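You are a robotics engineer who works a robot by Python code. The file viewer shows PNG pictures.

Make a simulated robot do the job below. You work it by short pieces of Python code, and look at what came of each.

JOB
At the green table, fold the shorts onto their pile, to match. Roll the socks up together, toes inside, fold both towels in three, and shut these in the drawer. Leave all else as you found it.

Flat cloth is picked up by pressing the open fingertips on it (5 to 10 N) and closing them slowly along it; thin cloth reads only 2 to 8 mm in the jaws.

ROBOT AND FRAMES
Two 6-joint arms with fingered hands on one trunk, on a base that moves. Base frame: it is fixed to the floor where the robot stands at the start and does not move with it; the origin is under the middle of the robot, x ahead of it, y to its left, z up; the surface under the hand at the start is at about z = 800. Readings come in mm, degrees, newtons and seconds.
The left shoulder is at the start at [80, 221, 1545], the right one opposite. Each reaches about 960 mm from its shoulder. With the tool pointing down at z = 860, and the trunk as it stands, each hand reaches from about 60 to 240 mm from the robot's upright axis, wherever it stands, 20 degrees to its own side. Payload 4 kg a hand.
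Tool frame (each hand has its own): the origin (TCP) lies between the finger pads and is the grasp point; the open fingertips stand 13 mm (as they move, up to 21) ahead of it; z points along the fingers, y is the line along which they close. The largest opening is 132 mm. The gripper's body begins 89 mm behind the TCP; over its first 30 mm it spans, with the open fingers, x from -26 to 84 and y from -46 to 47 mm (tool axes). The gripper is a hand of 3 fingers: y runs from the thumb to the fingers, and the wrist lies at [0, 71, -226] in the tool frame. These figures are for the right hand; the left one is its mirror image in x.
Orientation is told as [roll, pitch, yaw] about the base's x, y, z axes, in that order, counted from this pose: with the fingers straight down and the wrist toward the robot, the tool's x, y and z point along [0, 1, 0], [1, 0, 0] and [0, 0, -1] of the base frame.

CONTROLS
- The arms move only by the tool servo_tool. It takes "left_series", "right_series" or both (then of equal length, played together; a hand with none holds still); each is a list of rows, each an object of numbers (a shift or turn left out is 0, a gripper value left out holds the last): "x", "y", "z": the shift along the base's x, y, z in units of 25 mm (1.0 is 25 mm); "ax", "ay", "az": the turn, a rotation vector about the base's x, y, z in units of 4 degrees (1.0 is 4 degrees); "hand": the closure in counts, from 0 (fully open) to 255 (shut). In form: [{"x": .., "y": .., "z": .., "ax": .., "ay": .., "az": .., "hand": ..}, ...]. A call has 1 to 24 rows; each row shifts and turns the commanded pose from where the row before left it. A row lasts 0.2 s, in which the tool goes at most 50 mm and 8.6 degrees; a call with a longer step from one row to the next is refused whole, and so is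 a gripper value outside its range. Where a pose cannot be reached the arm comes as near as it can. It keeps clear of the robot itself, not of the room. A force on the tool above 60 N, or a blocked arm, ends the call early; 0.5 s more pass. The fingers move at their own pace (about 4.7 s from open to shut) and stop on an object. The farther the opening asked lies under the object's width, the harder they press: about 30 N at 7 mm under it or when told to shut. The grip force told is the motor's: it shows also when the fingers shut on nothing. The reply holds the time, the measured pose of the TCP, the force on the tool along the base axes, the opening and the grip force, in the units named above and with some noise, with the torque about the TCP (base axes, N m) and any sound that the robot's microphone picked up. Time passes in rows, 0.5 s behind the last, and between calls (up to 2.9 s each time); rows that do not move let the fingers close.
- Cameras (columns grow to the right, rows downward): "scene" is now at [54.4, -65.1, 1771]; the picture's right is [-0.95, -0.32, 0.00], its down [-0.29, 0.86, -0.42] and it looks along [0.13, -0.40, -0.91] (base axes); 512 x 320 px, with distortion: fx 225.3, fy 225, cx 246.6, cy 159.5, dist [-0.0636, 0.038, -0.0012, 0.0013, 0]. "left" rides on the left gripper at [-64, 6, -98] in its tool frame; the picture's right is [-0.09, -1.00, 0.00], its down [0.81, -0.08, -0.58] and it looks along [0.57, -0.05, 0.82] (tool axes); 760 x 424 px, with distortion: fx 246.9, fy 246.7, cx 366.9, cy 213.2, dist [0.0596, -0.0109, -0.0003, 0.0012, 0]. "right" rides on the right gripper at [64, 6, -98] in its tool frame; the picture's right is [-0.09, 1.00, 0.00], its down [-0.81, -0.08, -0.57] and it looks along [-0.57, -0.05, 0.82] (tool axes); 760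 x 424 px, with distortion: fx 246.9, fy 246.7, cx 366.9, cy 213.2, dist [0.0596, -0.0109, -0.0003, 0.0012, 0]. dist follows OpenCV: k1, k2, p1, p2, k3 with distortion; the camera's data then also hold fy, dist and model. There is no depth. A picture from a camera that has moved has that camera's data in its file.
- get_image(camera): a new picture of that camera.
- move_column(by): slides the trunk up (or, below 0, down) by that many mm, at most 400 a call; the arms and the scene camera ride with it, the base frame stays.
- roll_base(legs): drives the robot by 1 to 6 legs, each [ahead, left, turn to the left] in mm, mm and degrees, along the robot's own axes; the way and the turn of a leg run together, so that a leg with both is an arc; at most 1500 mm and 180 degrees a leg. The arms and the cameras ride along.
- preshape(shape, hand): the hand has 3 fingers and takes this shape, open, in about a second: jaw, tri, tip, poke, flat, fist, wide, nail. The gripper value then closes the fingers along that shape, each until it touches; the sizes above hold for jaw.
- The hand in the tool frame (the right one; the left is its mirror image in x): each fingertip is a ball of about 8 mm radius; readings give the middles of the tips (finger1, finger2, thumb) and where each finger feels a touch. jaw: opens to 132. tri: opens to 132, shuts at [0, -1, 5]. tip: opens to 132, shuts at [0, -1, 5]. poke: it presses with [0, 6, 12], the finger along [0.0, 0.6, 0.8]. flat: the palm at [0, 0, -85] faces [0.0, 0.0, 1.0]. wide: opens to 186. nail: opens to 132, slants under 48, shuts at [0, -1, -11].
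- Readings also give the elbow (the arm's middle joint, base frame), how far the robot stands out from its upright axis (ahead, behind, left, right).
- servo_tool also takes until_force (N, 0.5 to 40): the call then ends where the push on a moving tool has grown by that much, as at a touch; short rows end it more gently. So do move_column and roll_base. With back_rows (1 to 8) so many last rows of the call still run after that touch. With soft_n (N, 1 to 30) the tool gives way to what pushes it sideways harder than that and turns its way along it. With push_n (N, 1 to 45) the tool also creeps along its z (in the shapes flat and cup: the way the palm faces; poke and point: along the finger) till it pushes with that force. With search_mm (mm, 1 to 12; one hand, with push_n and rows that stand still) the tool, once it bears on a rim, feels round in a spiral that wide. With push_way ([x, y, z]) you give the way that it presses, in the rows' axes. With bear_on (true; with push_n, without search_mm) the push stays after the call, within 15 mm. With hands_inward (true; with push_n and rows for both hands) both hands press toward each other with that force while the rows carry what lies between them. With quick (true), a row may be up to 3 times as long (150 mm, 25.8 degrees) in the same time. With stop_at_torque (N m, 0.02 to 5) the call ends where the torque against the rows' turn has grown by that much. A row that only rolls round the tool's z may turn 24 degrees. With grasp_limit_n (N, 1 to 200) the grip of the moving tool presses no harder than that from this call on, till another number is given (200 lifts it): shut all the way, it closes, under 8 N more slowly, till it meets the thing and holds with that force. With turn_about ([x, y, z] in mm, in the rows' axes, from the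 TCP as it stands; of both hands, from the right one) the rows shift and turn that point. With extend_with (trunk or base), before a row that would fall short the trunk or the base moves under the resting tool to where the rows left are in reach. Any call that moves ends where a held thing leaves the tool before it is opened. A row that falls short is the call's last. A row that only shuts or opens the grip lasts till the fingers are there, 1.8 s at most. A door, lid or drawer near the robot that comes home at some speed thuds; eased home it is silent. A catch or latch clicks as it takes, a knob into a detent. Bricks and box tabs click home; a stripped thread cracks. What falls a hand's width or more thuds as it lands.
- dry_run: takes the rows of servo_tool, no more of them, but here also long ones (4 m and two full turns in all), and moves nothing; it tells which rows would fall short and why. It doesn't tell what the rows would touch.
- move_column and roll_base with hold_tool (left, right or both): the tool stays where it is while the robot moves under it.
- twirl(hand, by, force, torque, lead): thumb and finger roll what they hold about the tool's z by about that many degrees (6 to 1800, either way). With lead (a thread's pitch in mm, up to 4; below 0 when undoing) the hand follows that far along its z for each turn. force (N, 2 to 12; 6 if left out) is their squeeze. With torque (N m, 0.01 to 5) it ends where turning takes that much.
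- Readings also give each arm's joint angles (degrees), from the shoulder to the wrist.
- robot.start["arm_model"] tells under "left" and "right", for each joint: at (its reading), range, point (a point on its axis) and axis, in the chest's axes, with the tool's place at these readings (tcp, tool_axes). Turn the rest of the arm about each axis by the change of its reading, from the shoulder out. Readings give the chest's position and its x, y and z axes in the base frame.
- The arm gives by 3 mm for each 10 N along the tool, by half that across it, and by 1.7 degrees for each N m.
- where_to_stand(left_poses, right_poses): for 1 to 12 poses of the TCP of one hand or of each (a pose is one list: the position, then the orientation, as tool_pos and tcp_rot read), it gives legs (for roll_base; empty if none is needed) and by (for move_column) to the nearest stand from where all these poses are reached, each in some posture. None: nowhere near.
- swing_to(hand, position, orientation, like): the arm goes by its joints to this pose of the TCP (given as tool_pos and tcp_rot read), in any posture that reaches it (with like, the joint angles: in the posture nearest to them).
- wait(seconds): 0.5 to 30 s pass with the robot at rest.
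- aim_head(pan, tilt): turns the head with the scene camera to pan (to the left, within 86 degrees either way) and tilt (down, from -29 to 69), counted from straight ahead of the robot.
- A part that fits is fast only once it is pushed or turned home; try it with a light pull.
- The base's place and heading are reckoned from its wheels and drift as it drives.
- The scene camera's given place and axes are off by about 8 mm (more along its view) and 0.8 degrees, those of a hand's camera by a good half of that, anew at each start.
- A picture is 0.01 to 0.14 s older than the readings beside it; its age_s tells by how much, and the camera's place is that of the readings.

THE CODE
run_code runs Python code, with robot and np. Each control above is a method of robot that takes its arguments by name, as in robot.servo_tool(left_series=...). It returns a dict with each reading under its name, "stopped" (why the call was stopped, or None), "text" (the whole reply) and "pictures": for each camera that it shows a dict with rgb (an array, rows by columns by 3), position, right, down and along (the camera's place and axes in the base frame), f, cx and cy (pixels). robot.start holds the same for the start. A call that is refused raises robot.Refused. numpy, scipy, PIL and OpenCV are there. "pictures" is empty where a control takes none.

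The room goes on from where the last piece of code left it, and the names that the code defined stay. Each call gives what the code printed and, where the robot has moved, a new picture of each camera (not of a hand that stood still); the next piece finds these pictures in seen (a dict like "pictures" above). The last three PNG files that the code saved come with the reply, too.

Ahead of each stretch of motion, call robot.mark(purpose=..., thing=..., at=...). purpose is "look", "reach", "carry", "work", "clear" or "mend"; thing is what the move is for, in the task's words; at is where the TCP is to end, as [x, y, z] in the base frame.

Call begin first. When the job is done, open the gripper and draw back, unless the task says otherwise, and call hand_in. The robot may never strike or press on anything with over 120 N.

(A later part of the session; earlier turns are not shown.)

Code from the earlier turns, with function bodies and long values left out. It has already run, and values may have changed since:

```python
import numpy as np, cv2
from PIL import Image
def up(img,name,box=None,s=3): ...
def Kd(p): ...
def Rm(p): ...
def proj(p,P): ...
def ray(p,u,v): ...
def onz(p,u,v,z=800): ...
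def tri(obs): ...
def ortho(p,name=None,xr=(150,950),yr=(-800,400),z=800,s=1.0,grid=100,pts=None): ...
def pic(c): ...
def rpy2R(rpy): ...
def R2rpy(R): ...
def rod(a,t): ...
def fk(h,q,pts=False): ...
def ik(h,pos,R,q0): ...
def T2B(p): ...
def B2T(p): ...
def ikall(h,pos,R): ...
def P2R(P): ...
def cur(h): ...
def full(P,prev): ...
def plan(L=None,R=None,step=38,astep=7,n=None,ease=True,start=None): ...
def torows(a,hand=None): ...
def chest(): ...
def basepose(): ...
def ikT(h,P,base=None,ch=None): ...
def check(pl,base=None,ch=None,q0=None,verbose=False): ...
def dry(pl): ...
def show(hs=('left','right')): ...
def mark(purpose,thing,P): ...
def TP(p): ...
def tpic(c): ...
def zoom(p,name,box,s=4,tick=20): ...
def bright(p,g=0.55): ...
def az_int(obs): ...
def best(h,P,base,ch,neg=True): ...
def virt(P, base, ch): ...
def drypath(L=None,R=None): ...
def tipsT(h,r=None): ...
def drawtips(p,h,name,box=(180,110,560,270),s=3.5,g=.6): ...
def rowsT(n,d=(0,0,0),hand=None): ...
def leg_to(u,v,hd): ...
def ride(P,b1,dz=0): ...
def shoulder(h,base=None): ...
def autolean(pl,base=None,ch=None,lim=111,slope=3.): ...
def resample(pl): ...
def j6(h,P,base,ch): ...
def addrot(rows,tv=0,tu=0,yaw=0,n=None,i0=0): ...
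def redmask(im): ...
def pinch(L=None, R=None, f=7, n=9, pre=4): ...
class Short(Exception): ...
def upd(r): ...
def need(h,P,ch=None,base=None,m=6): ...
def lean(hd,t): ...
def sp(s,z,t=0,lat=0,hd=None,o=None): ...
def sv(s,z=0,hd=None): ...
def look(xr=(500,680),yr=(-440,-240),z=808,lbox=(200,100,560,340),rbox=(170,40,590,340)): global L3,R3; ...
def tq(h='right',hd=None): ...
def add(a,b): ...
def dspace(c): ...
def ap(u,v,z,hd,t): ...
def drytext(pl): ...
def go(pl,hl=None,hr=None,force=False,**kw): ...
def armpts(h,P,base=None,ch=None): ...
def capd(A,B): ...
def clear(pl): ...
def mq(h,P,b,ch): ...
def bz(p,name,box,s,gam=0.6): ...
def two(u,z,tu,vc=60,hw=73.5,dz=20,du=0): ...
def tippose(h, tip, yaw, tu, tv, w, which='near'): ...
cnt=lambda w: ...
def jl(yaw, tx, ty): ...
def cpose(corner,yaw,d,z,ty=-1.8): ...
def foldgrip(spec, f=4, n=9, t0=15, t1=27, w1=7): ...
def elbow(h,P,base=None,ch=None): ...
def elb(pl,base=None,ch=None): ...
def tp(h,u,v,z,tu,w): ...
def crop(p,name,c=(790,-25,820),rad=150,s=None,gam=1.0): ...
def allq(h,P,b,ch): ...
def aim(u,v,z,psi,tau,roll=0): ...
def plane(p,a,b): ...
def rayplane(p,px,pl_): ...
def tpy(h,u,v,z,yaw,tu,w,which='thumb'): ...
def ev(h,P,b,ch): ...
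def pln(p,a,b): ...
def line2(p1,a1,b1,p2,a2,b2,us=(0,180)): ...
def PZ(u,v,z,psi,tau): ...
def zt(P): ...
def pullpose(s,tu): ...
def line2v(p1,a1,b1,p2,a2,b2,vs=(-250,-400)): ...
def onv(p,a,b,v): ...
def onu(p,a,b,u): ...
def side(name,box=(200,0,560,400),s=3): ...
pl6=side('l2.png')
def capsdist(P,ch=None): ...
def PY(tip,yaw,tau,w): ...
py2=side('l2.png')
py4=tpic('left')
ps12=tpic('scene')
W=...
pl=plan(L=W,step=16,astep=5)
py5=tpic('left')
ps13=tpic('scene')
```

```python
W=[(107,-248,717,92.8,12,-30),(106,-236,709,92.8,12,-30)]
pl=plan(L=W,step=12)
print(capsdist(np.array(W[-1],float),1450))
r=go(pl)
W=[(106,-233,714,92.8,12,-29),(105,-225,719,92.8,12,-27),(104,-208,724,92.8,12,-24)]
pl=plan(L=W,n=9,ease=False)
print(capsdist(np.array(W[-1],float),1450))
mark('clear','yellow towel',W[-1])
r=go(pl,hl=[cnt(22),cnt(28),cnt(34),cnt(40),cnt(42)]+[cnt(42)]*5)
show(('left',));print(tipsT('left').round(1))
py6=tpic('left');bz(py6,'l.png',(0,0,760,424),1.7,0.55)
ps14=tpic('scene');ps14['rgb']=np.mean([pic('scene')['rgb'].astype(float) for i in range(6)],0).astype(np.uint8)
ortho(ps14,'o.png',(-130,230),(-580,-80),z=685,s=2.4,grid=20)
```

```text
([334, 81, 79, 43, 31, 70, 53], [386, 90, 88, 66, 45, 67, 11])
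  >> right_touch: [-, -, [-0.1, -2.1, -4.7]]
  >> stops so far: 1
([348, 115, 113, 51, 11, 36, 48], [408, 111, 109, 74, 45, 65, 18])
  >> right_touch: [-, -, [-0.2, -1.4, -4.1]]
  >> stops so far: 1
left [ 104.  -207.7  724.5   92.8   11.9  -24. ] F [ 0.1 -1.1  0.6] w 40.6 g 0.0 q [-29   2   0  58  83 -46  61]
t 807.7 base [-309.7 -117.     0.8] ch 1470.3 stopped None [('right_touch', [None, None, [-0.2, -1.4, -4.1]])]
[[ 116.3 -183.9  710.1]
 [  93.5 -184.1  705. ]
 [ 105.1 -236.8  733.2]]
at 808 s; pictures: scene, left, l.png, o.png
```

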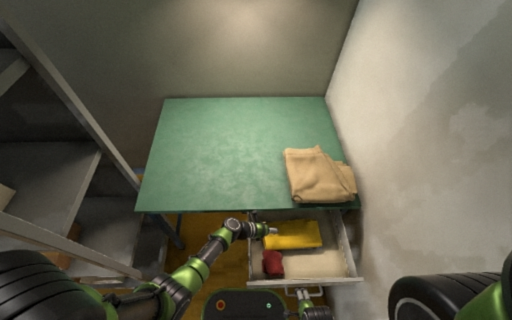

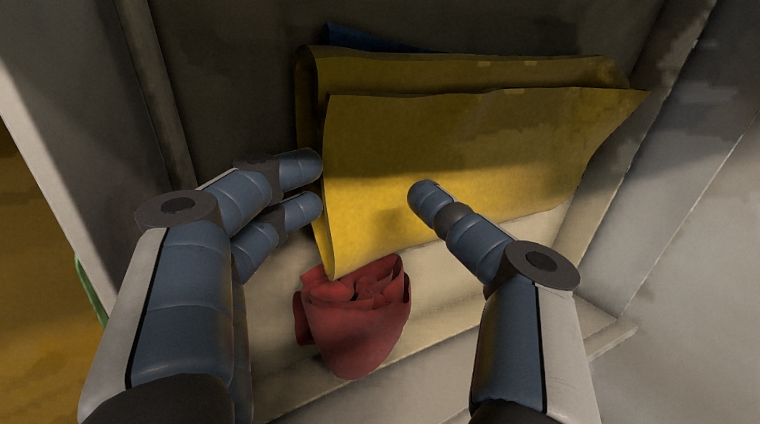

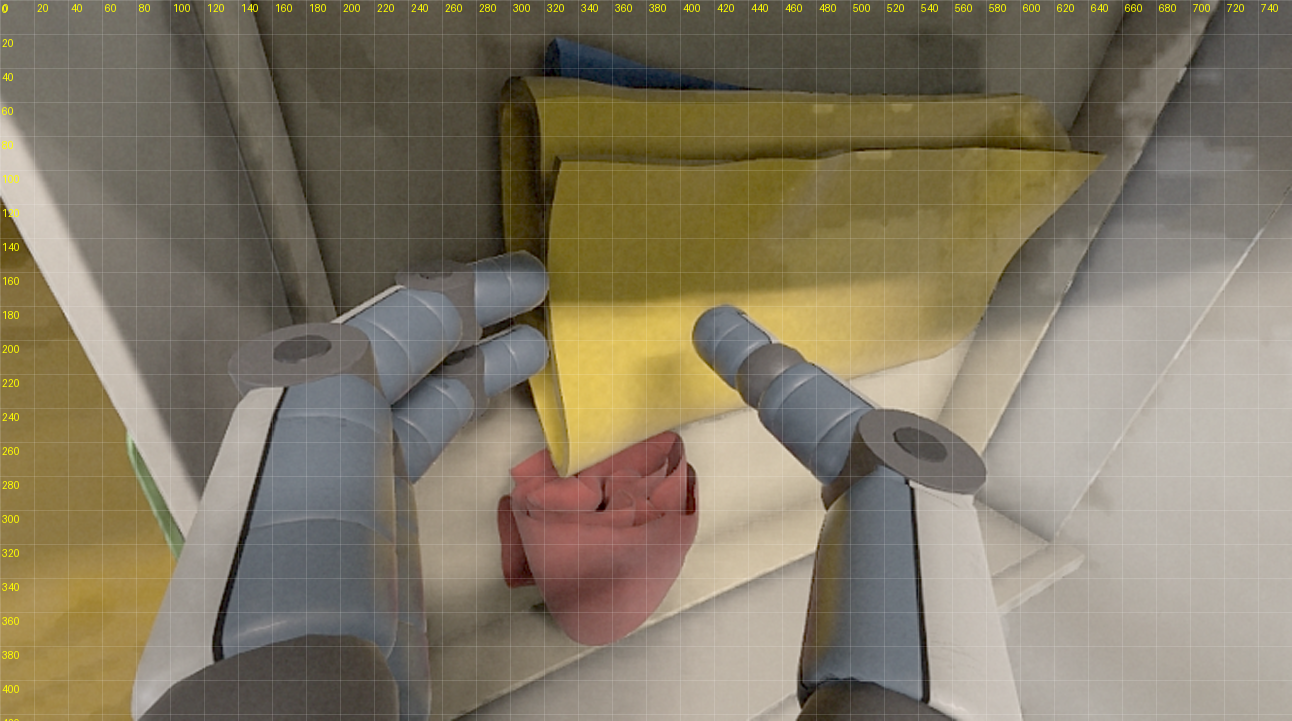

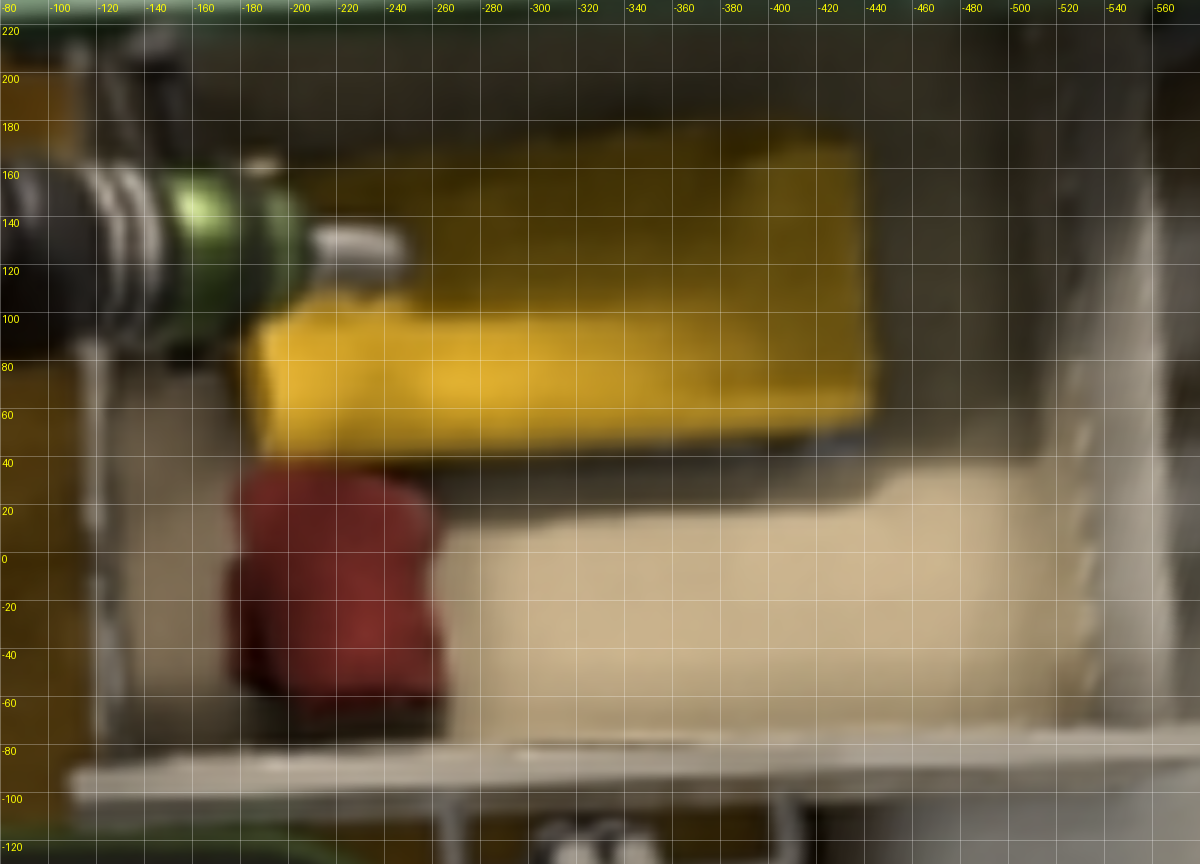

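```python
py6['rgb']=np.mean([pic('left')['rgb'].astype(float) for i in range(5)],0).astype(np.uint8)
bz(py6,'l.png',(500,20,700,220),6,0.45)
bz(py6,'l2.png',(250,10,430,300),4,0.45)
bz(ps14,'s.png',(255,205,345,265),13,0.55)
print(py6['position'].round())
```

```text
[ 146. -157.  821.]
at 808 s; pictures: l.png, l2.png, s.png
```

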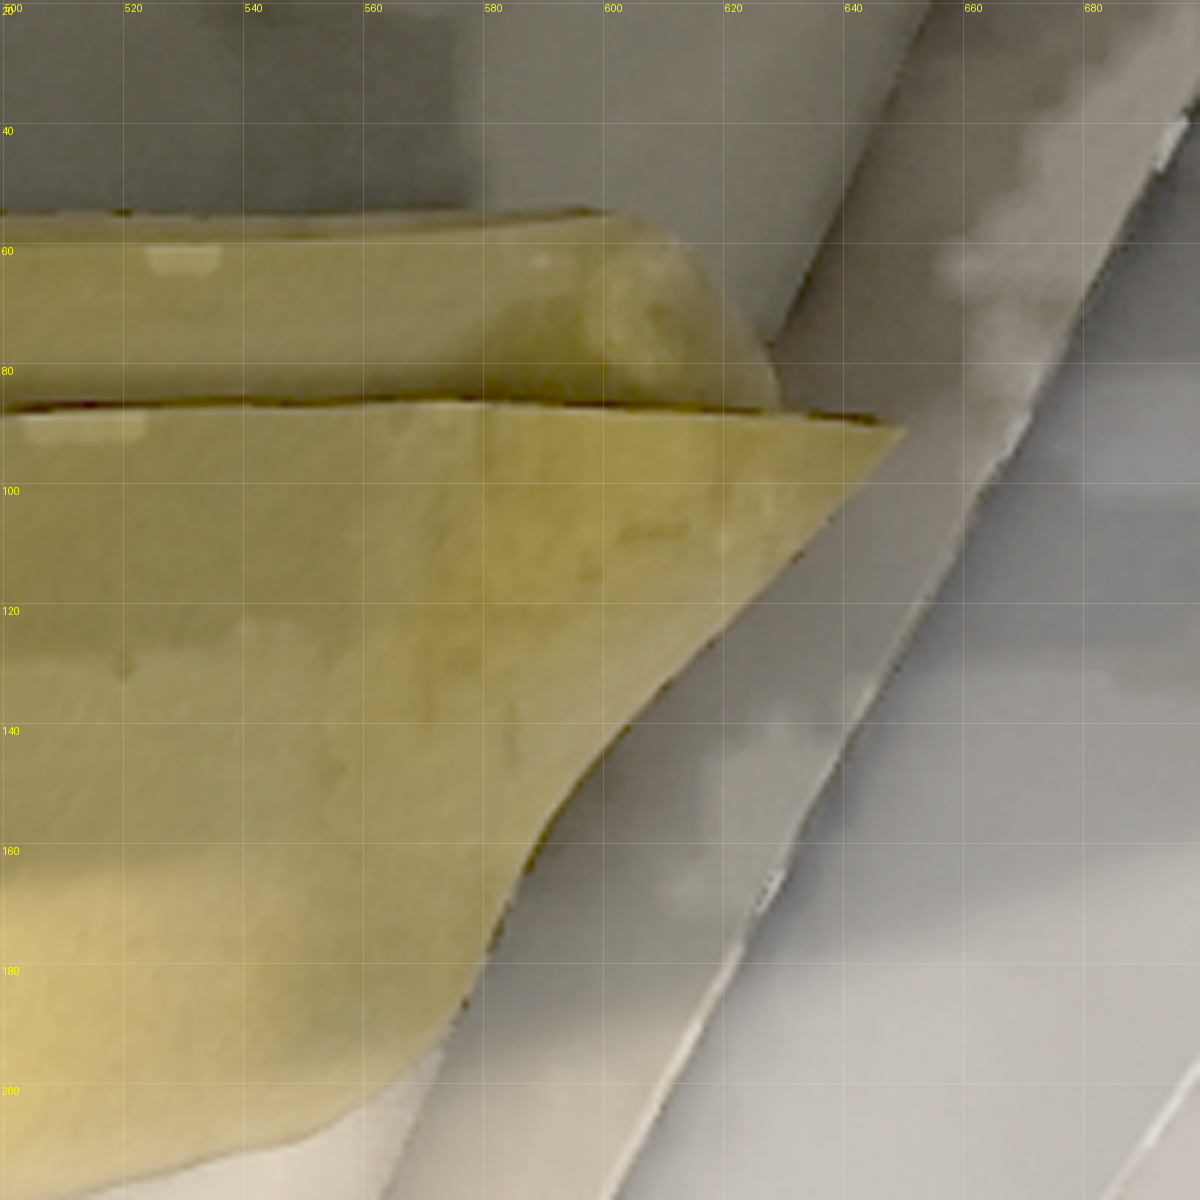

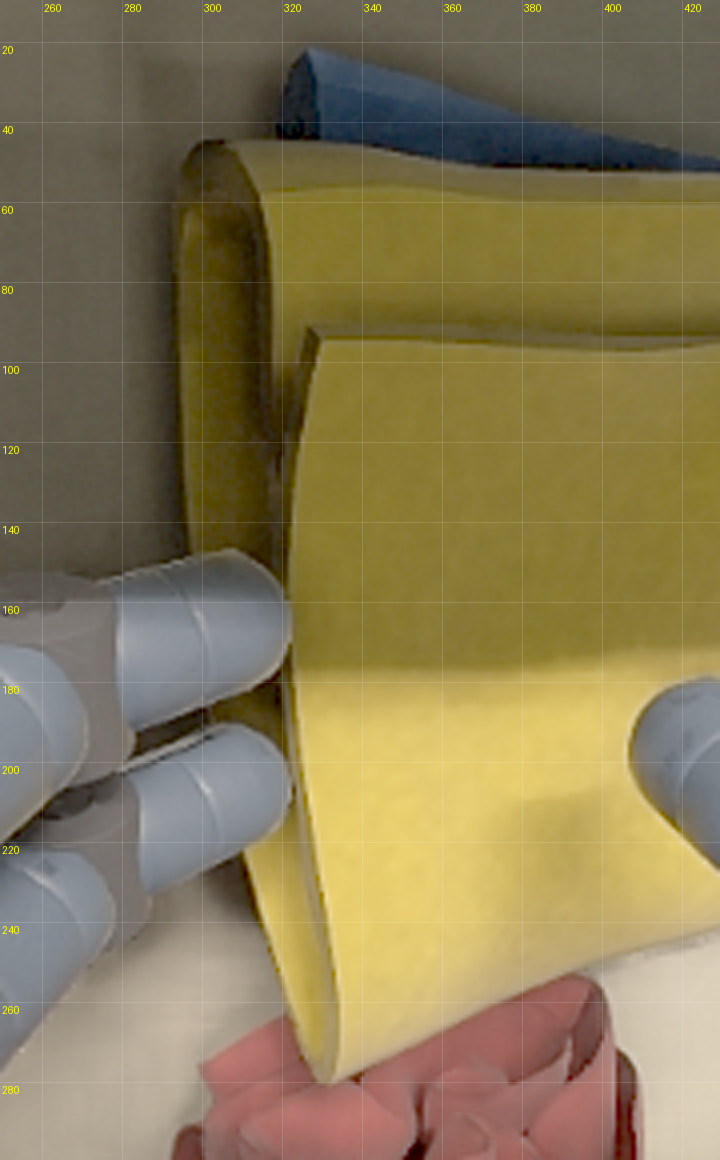

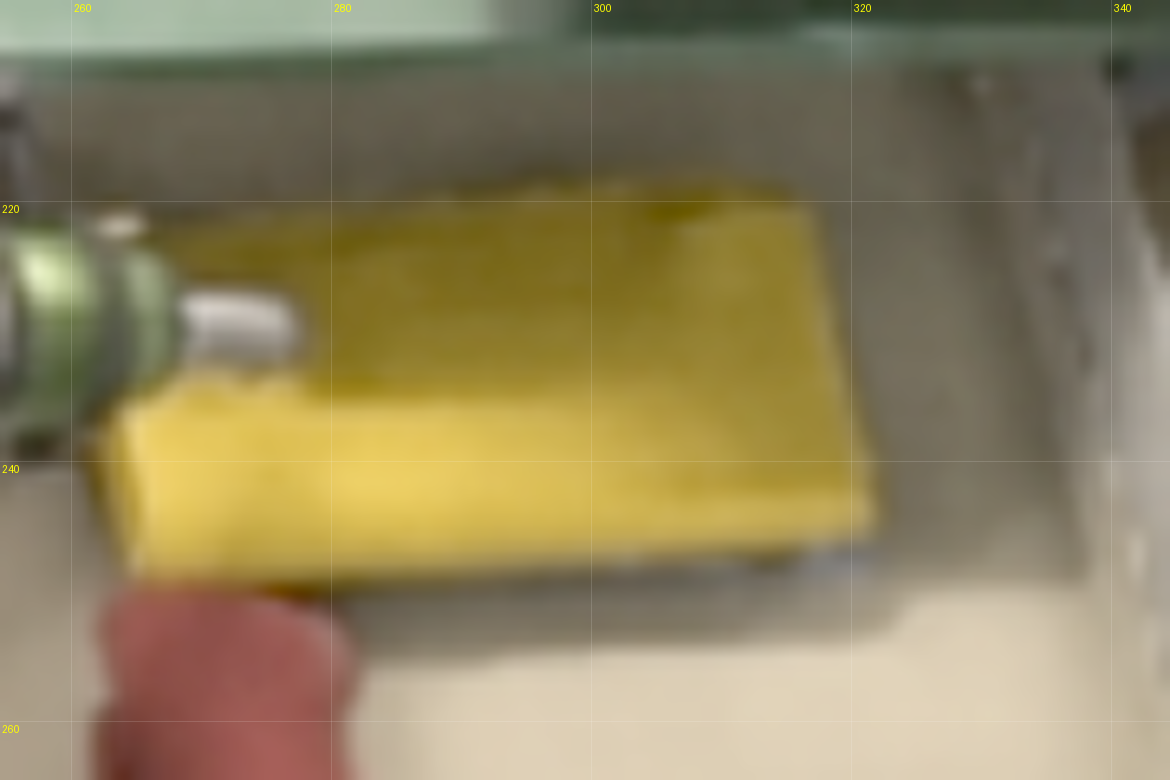

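```python
pl=plan(L=[(101,-205,760,92.8,12,-24),(92,-205,825,92.8,12,-24)],step=25)
mark('clear','yellow towel',pl['left'][-1])
r=go(pl)
show(('left',))
py7=tpic('left');py7['rgb']=np.mean([pic('left')['rgb'].astype(float) for i in range(5)],0).astype(np.uint8)
bz(py7,'l.png',(0,0,760,424),1.7,0.5)
bz(py7,'l2.png',(400,20,600,200),6,0.45)
```

```text
>> right_touch: [-, -, [0.3, -1.6, -3.6]]
  >> stops so far: 1
left [  91.8 -205.7  824.6   92.8   11.9  -24. ] F [-0.1 -0.8  0.4] w 40.6 g 0.0 q [-30  -7   0  87  66 -50  86]
t 809.8 base [-309.7 -117.     0.8] ch 1470.3 stopped None [('right_touch', [None, None, [0.3, -1.6, -3.6]])]
at 810 s; pictures: scene, left, l.png, l2.png
```

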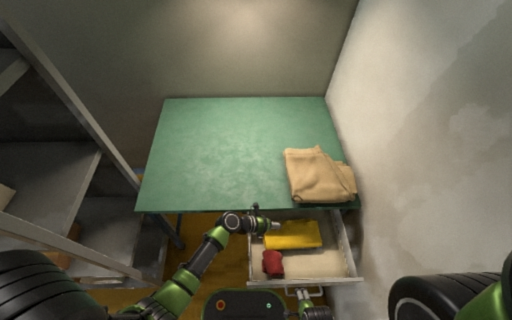

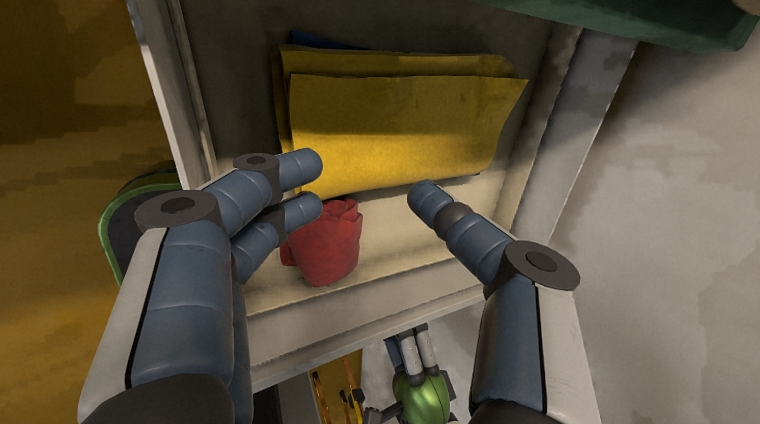

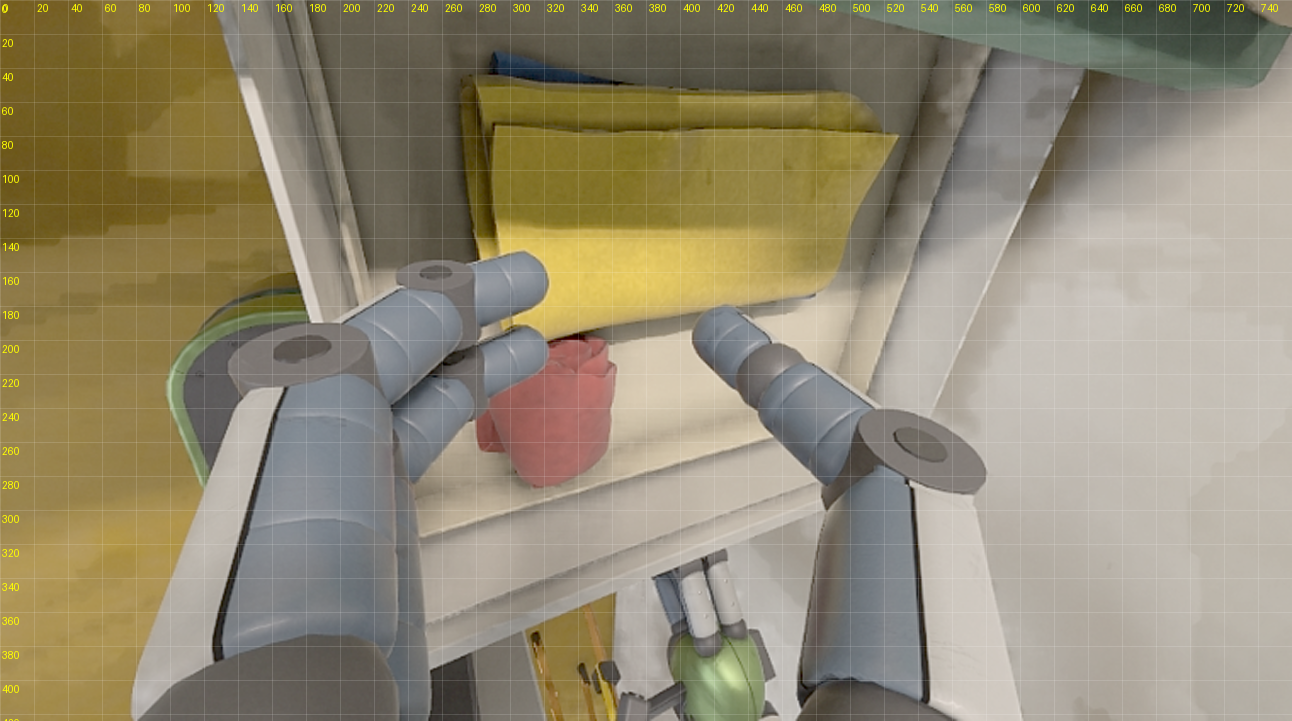

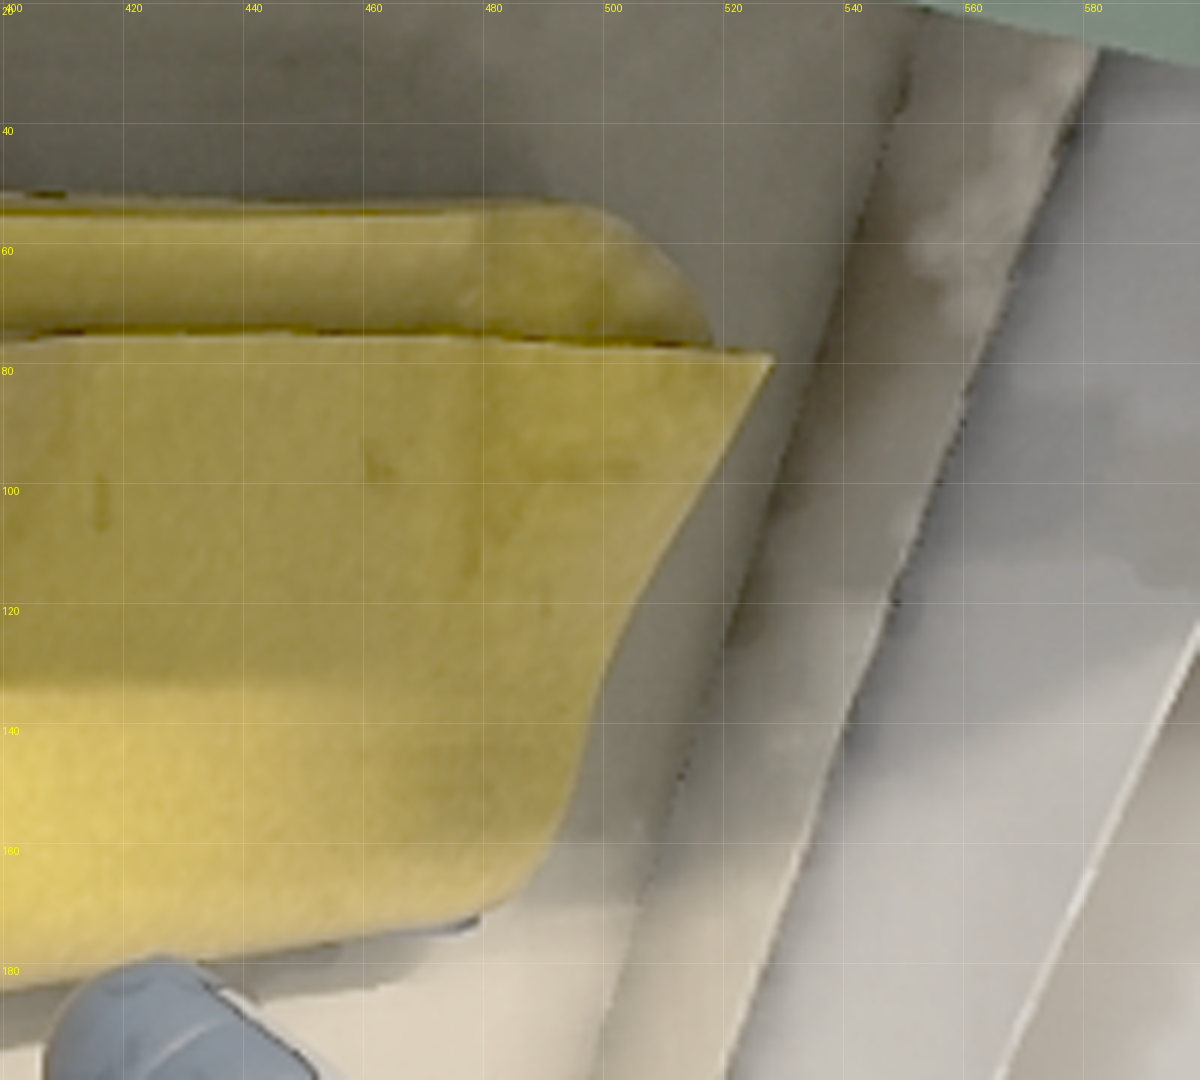

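```python
for n,a,b in (('flap BR corner',(650,91),(528.5,79)),('body back end',(603,55.5),(497,54)),('body meets flap',(629,86),(518,76)),('flap BL corner',(329.5,94),(291,74)),('body BL',(303,45),(277,44)),('blue BL',(327,22),(292,31)),('front right',(562,202),(484,170))):
    X,e=tri([(py6,*a),(py7,*b)]);print(n,X.round(),e)
ortho(py7,'o.png',(-100,220),(-540,-140),z=697,s=3,grid=20)
bz(py7,'l.png',(260,180,380,300),9,0.5)
bz(py6,'l2.png',(270,235,430,390),7,0.5)
```

```text
flap BR corner [ 172. -441.  715.] [array([ 0.5, -0.8]), array([-0.2,  0.6])]
body back end [ 194. -416.  688.] [array([ 0.3, -0.6]), array([-0.1,  0.4])]
body meets flap [ 176. -442.  701.] [array([ 0.4, -0.6]), array([-0.2,  0.5])]
flap BL corner [ 149. -194.  705.] [array([-0.1,  0.2]), array([ 0. , -0.1])]
body BL [ 169. -189.  676.] [array([-0.1, -0.6]), array([0. , 0.4])]
blue BL [ 180. -201.  676.] [array([0. , 0.2]), array([-0. , -0.1])]
front right [  69. -450.  689.] [array([-1.4,  1.8]), array([ 0.9, -1.5])]
at 810 s; pictures: o.png, l.png, l2.png
```

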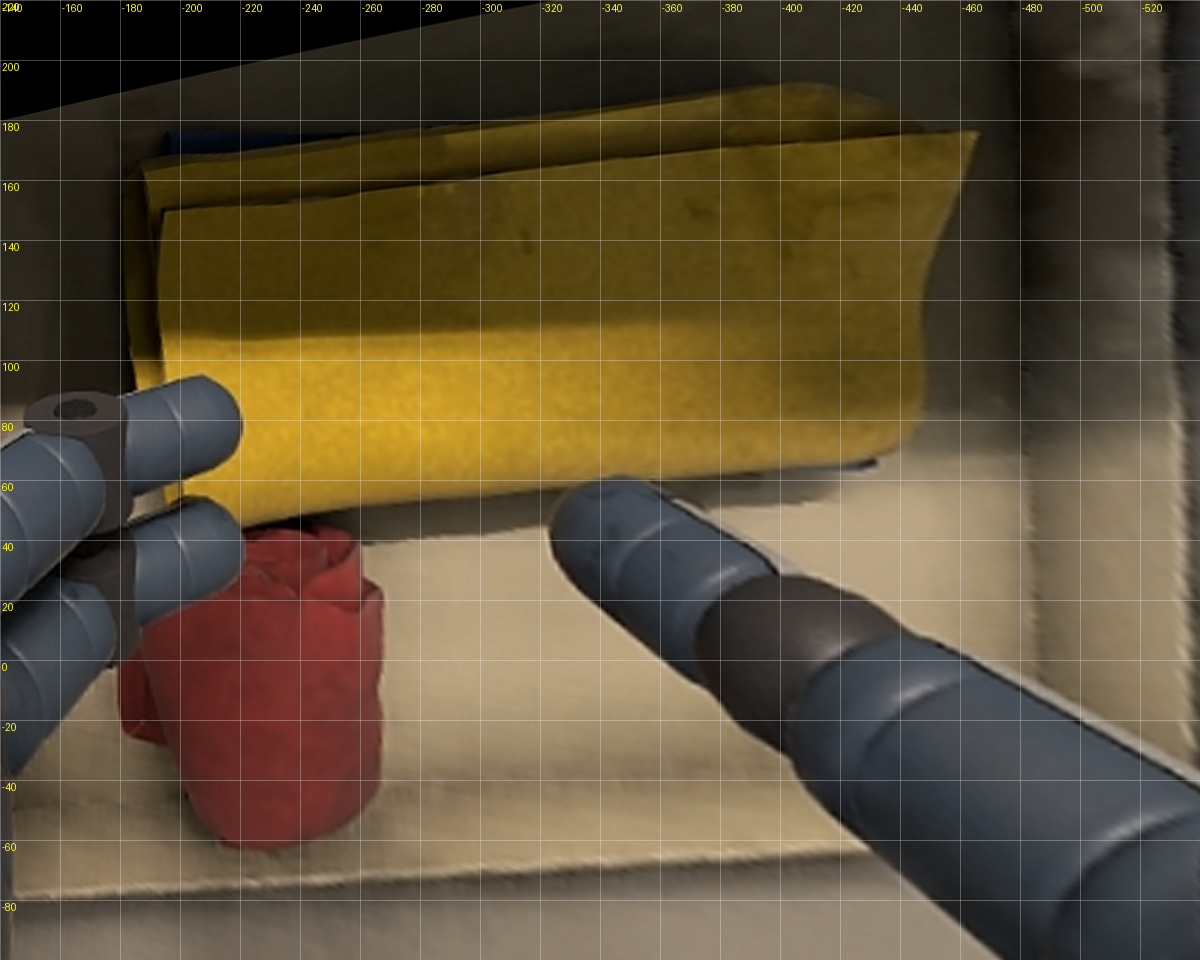

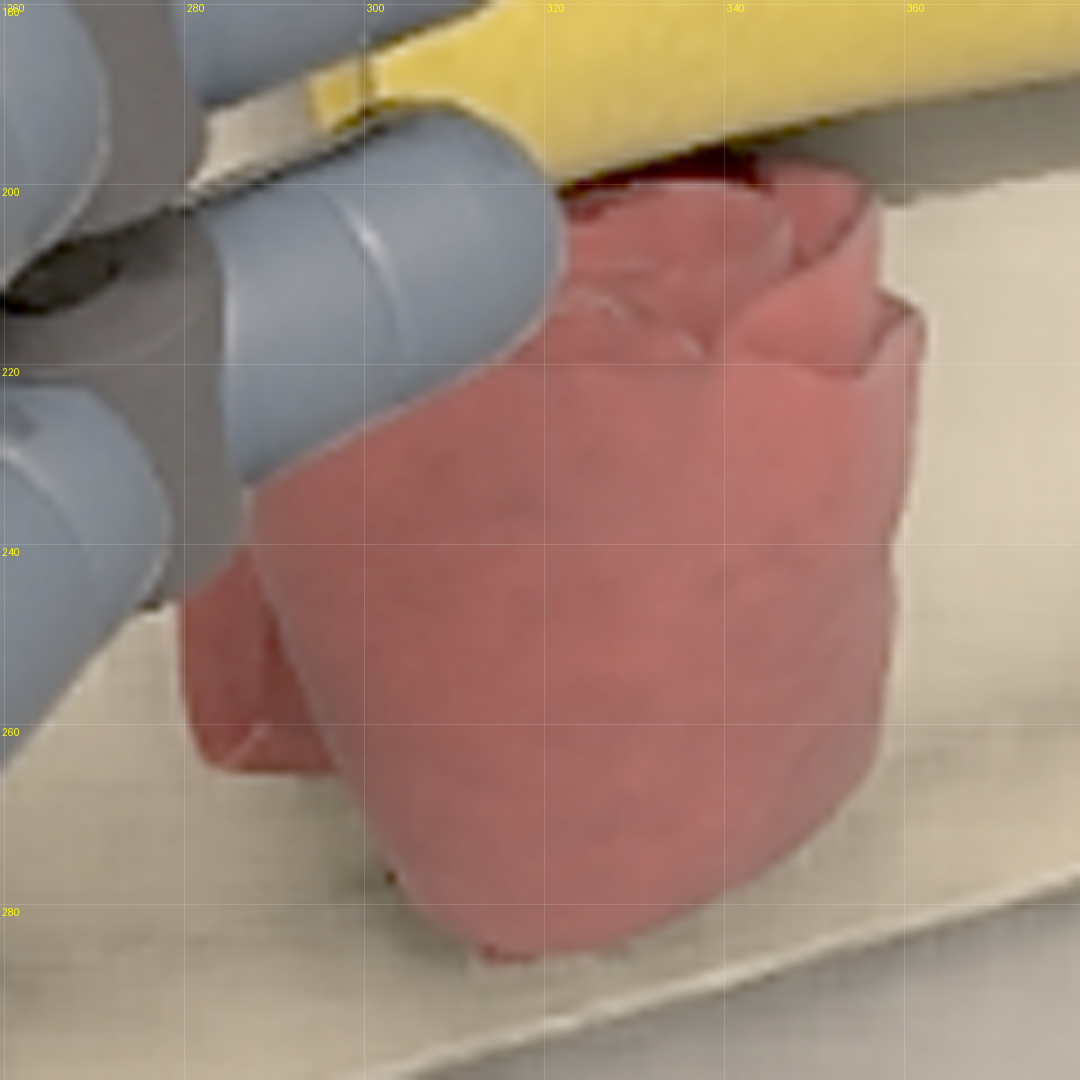

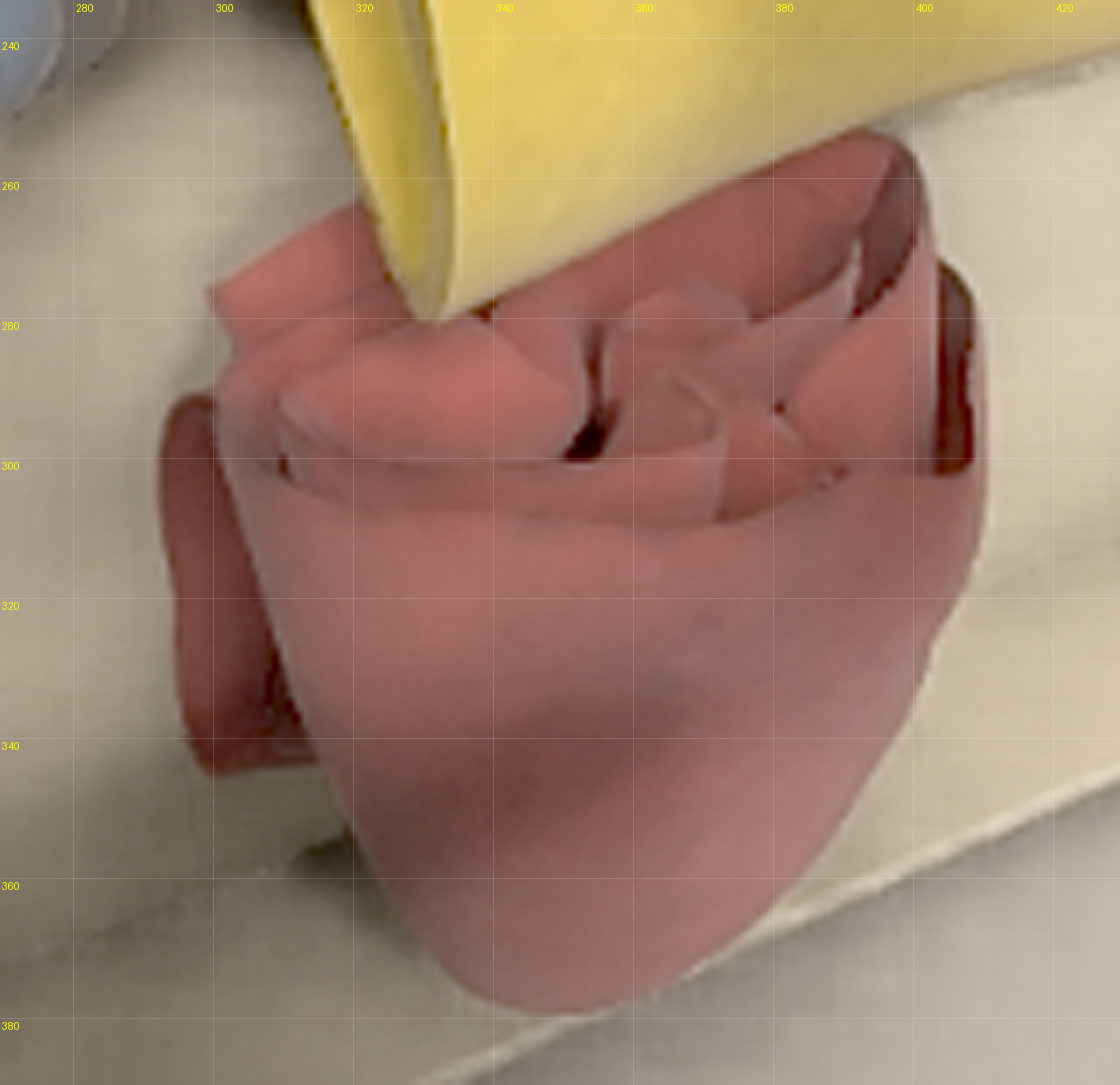

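```python
def sidez(p,name,box,s,g=0.8):
    q=Image.fromarray((np.clip((p['rgb']/255.)**g,0,1)*255).astype(np.uint8)).crop(box);q=q.resize((int(q.width*s),int(q.height*s)),Image.BICUBIC).rotate(-90,expand=True);q.save(name)
bz(py2,'a.png',(255,0,375,150),7,1.2)
bz(pl6,'b.png',(280,170,440,400),5,0.8)
bz(py4,'c.png',(200,30,380,180),7,0.6)
```

```text
at 810 s; pictures: a.png, b.png, c.png
```

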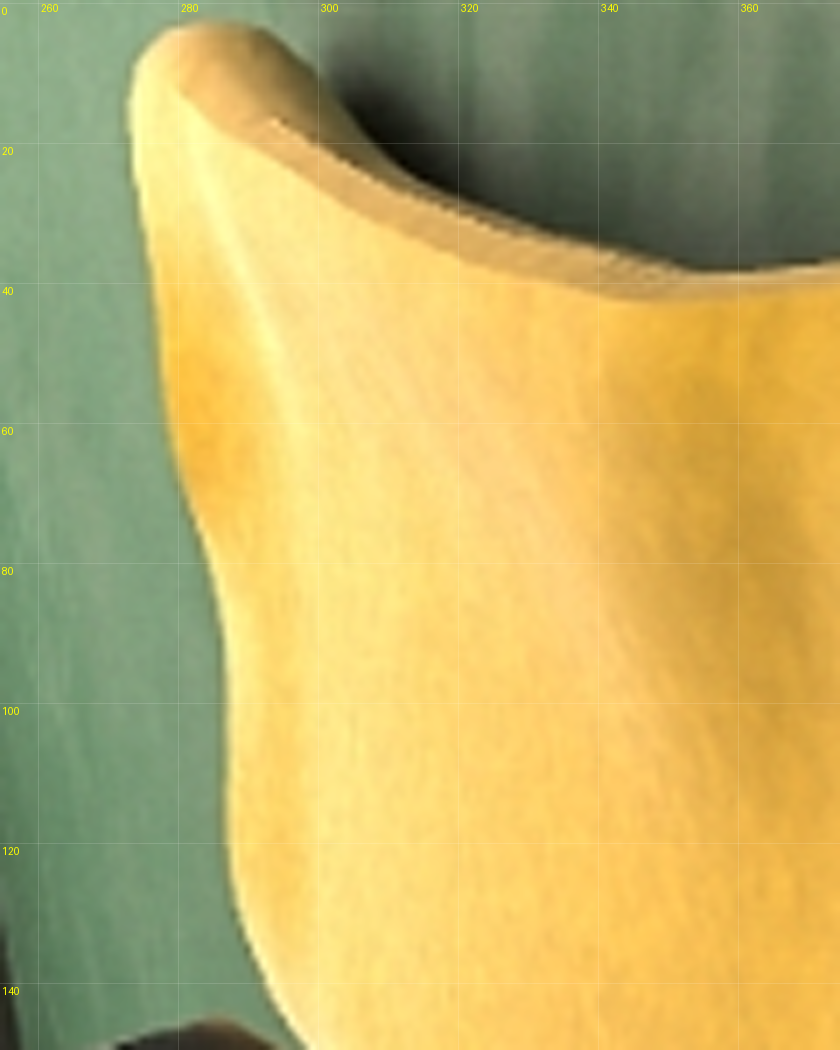

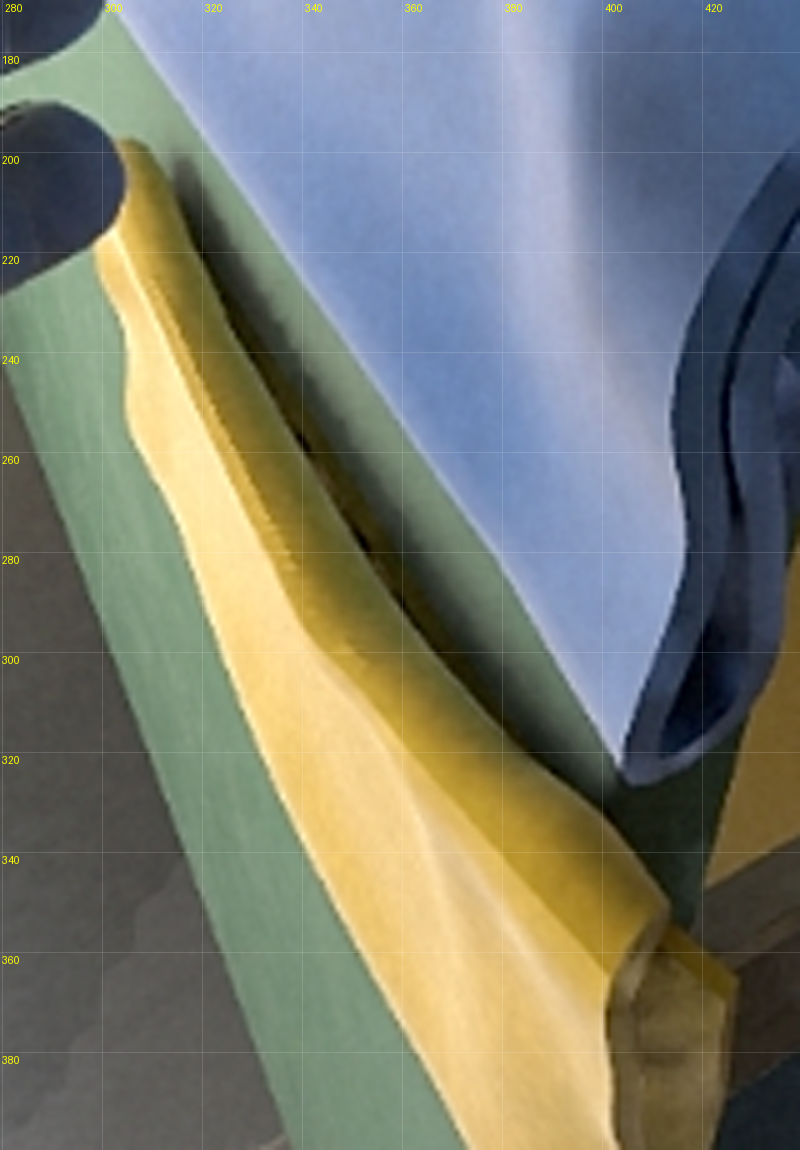

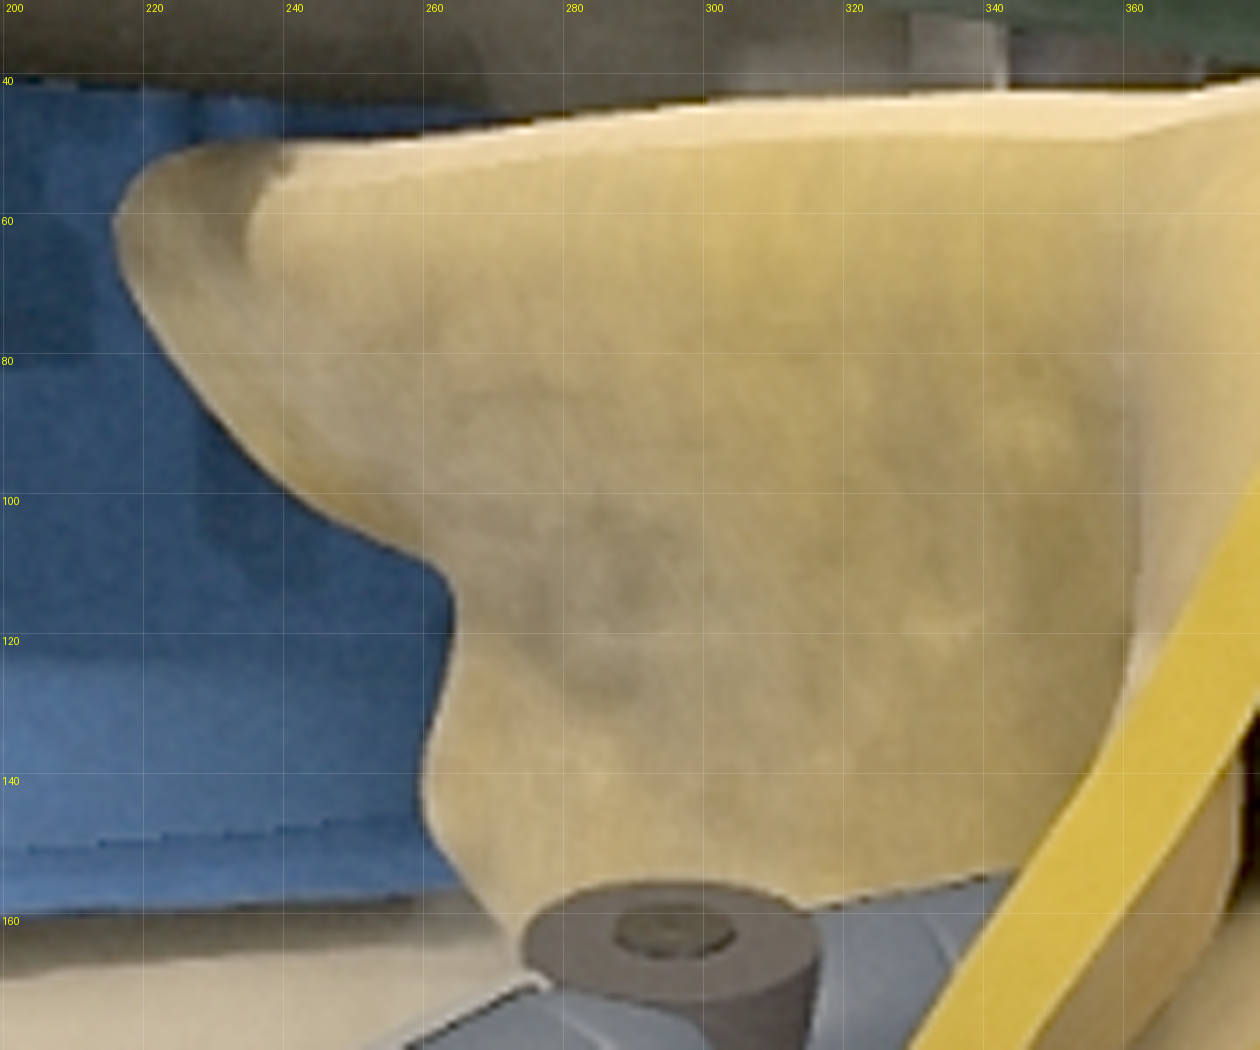

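```python
print('roll top',tri([(py6,372,309),(py7,339,219)]),tri([(py6,403,302),(py7,355,221)]))
dd=np.array([np.cos(np.radians(2.66)),np.sin(np.radians(2.66))])
def rp(u,tu,z): return np.array([u,-314.7+(u-193.7)*dd[1]/dd[0],z,2.5,tu,2.8*tu/62.8])
Rw=[rp(-100,46,695.5),rp(-50,58,697.7),rp(30,62.8,698.6),rp(160,62.8,698.6)]
Lw=[(80,-170,860,88,13,-21),(60,-100,900,80,15,-15),(35,-10,925,70,18,-8),(10,70,935,60,20,0)]
pl=plan(L=Lw,R=Rw,step=20,astep=4)
print(len(pl['left']));print(drytext(pl));check(pl);elb(pl);clear(pl)
print(np.diff(pl['right'][:,0]).round())
```

```text
roll top (array([  31.11456222, -226.21946643,  720.15229855]), [array([ 7.9, -3.3]), array([-5.4,  2. ])]) (array([  26.28871207, -247.98399881,  717.64848583]), [array([ 2.3, -1.4]), array([-1.6,  0.9])])
21
every row is in reach
left fingertips at the last pose, as now bent (base frame): [[60.0, 74.0, 939.0], [47.0, 92.0, 931.0], [11.0, 43.0, 926.0]]
right fingertips at the last pose, as now bent (base frame): [[59.0, -338.0, 703.0], [53.0, -361.0, 703.0], [53.0, -349.0, 700.0]]
left margins [59, 57, 53, 49, 45, 42, 38, 35, 32, 30, 27, 25, 23, 21, 18, 16, 13, 11, 10, 9, 8] end q [   6.  -27.    0.  130.   35. -107.   56.]
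right margins [24, 24, 24, 25, 26, 27, 27, 29, 30, 31, 33, 35, 37, 39, 41, 43, 46, 48, 51, 53, 55] end q [ -2. -11.   0.  65.   0. -31.  -0.]
left elbow v [111, 117, 127, 132, 131, 128, 119, 112, 103, 96, 91, 91]
right elbow v [-321, -328, -332, -332, -336, -338, -338, -339, -338, -336, -335, -335]
clearance [218, 221, 223, 225, 243, 246, 268, 278, 291, 303, 308]
[ 5.  9. 11. 11. 11. 11. 12. 13. 15. 16. 17. 17. 18. 18. 19. 19. 20. 20.
 18. 10.]
at 810 s; pictures: scene
```

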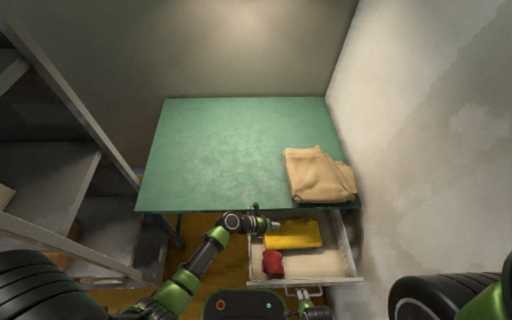

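```python
Lw=[(80,-175,855,90,13,-21),(62,-115,880,85,16,-16),(42,-40,895,78,20,-10),(25,30,900,72,22,-6)]
pl=plan(L=Lw,R=Rw,step=20,astep=4)
check(pl)
mark('work','drawer',rp(195,62.8,698.6))
r=go(pl,hl=[None,None,None]+[cnt(110)]*25)
show()
pr20=tpic('right');bz(pr20,'r.png',(0,0,760,424),1.6,0.6)
```

```text
left margins [59, 57, 53, 49, 45, 42, 39, 36, 33, 31, 29, 28, 27, 26, 25, 25, 24, 24, 24] end q [  3. -29.   0. 123.  44. -90.  62.]
right margins [24, 24, 24, 25, 26, 27, 29, 30, 32, 34, 37, 39, 41, 44, 46, 48, 51, 53, 55] end q [ -2. -11.   0.  65.   0. -31.  -0.]
  >> right_touch: [-, -, [-0.1, -3.0, -4.1]]
  >> stops so far: 1
left [ 26.1  30.8 899.8  72.   22.3  -6.1] F [-0.3  0.2  0.8] w 108.8 g 0.0 q [  4 -29   0 123  44 -90  61]
right [ 158.  -315.4  698.4    2.4   62.5    2.8] F [ -4.7  -1.7 -11.2] w 1.9 g 29.9 q [ -2 -12   0  66   0 -32   0]
t 814.1 base [-309.7 -117.     0.8] ch 1470.1 stopped None [('right_touch', [None, None, [-0.1, -3.0, -4.1]])]
at 814 s; pictures: scene, right, left, r.png
```

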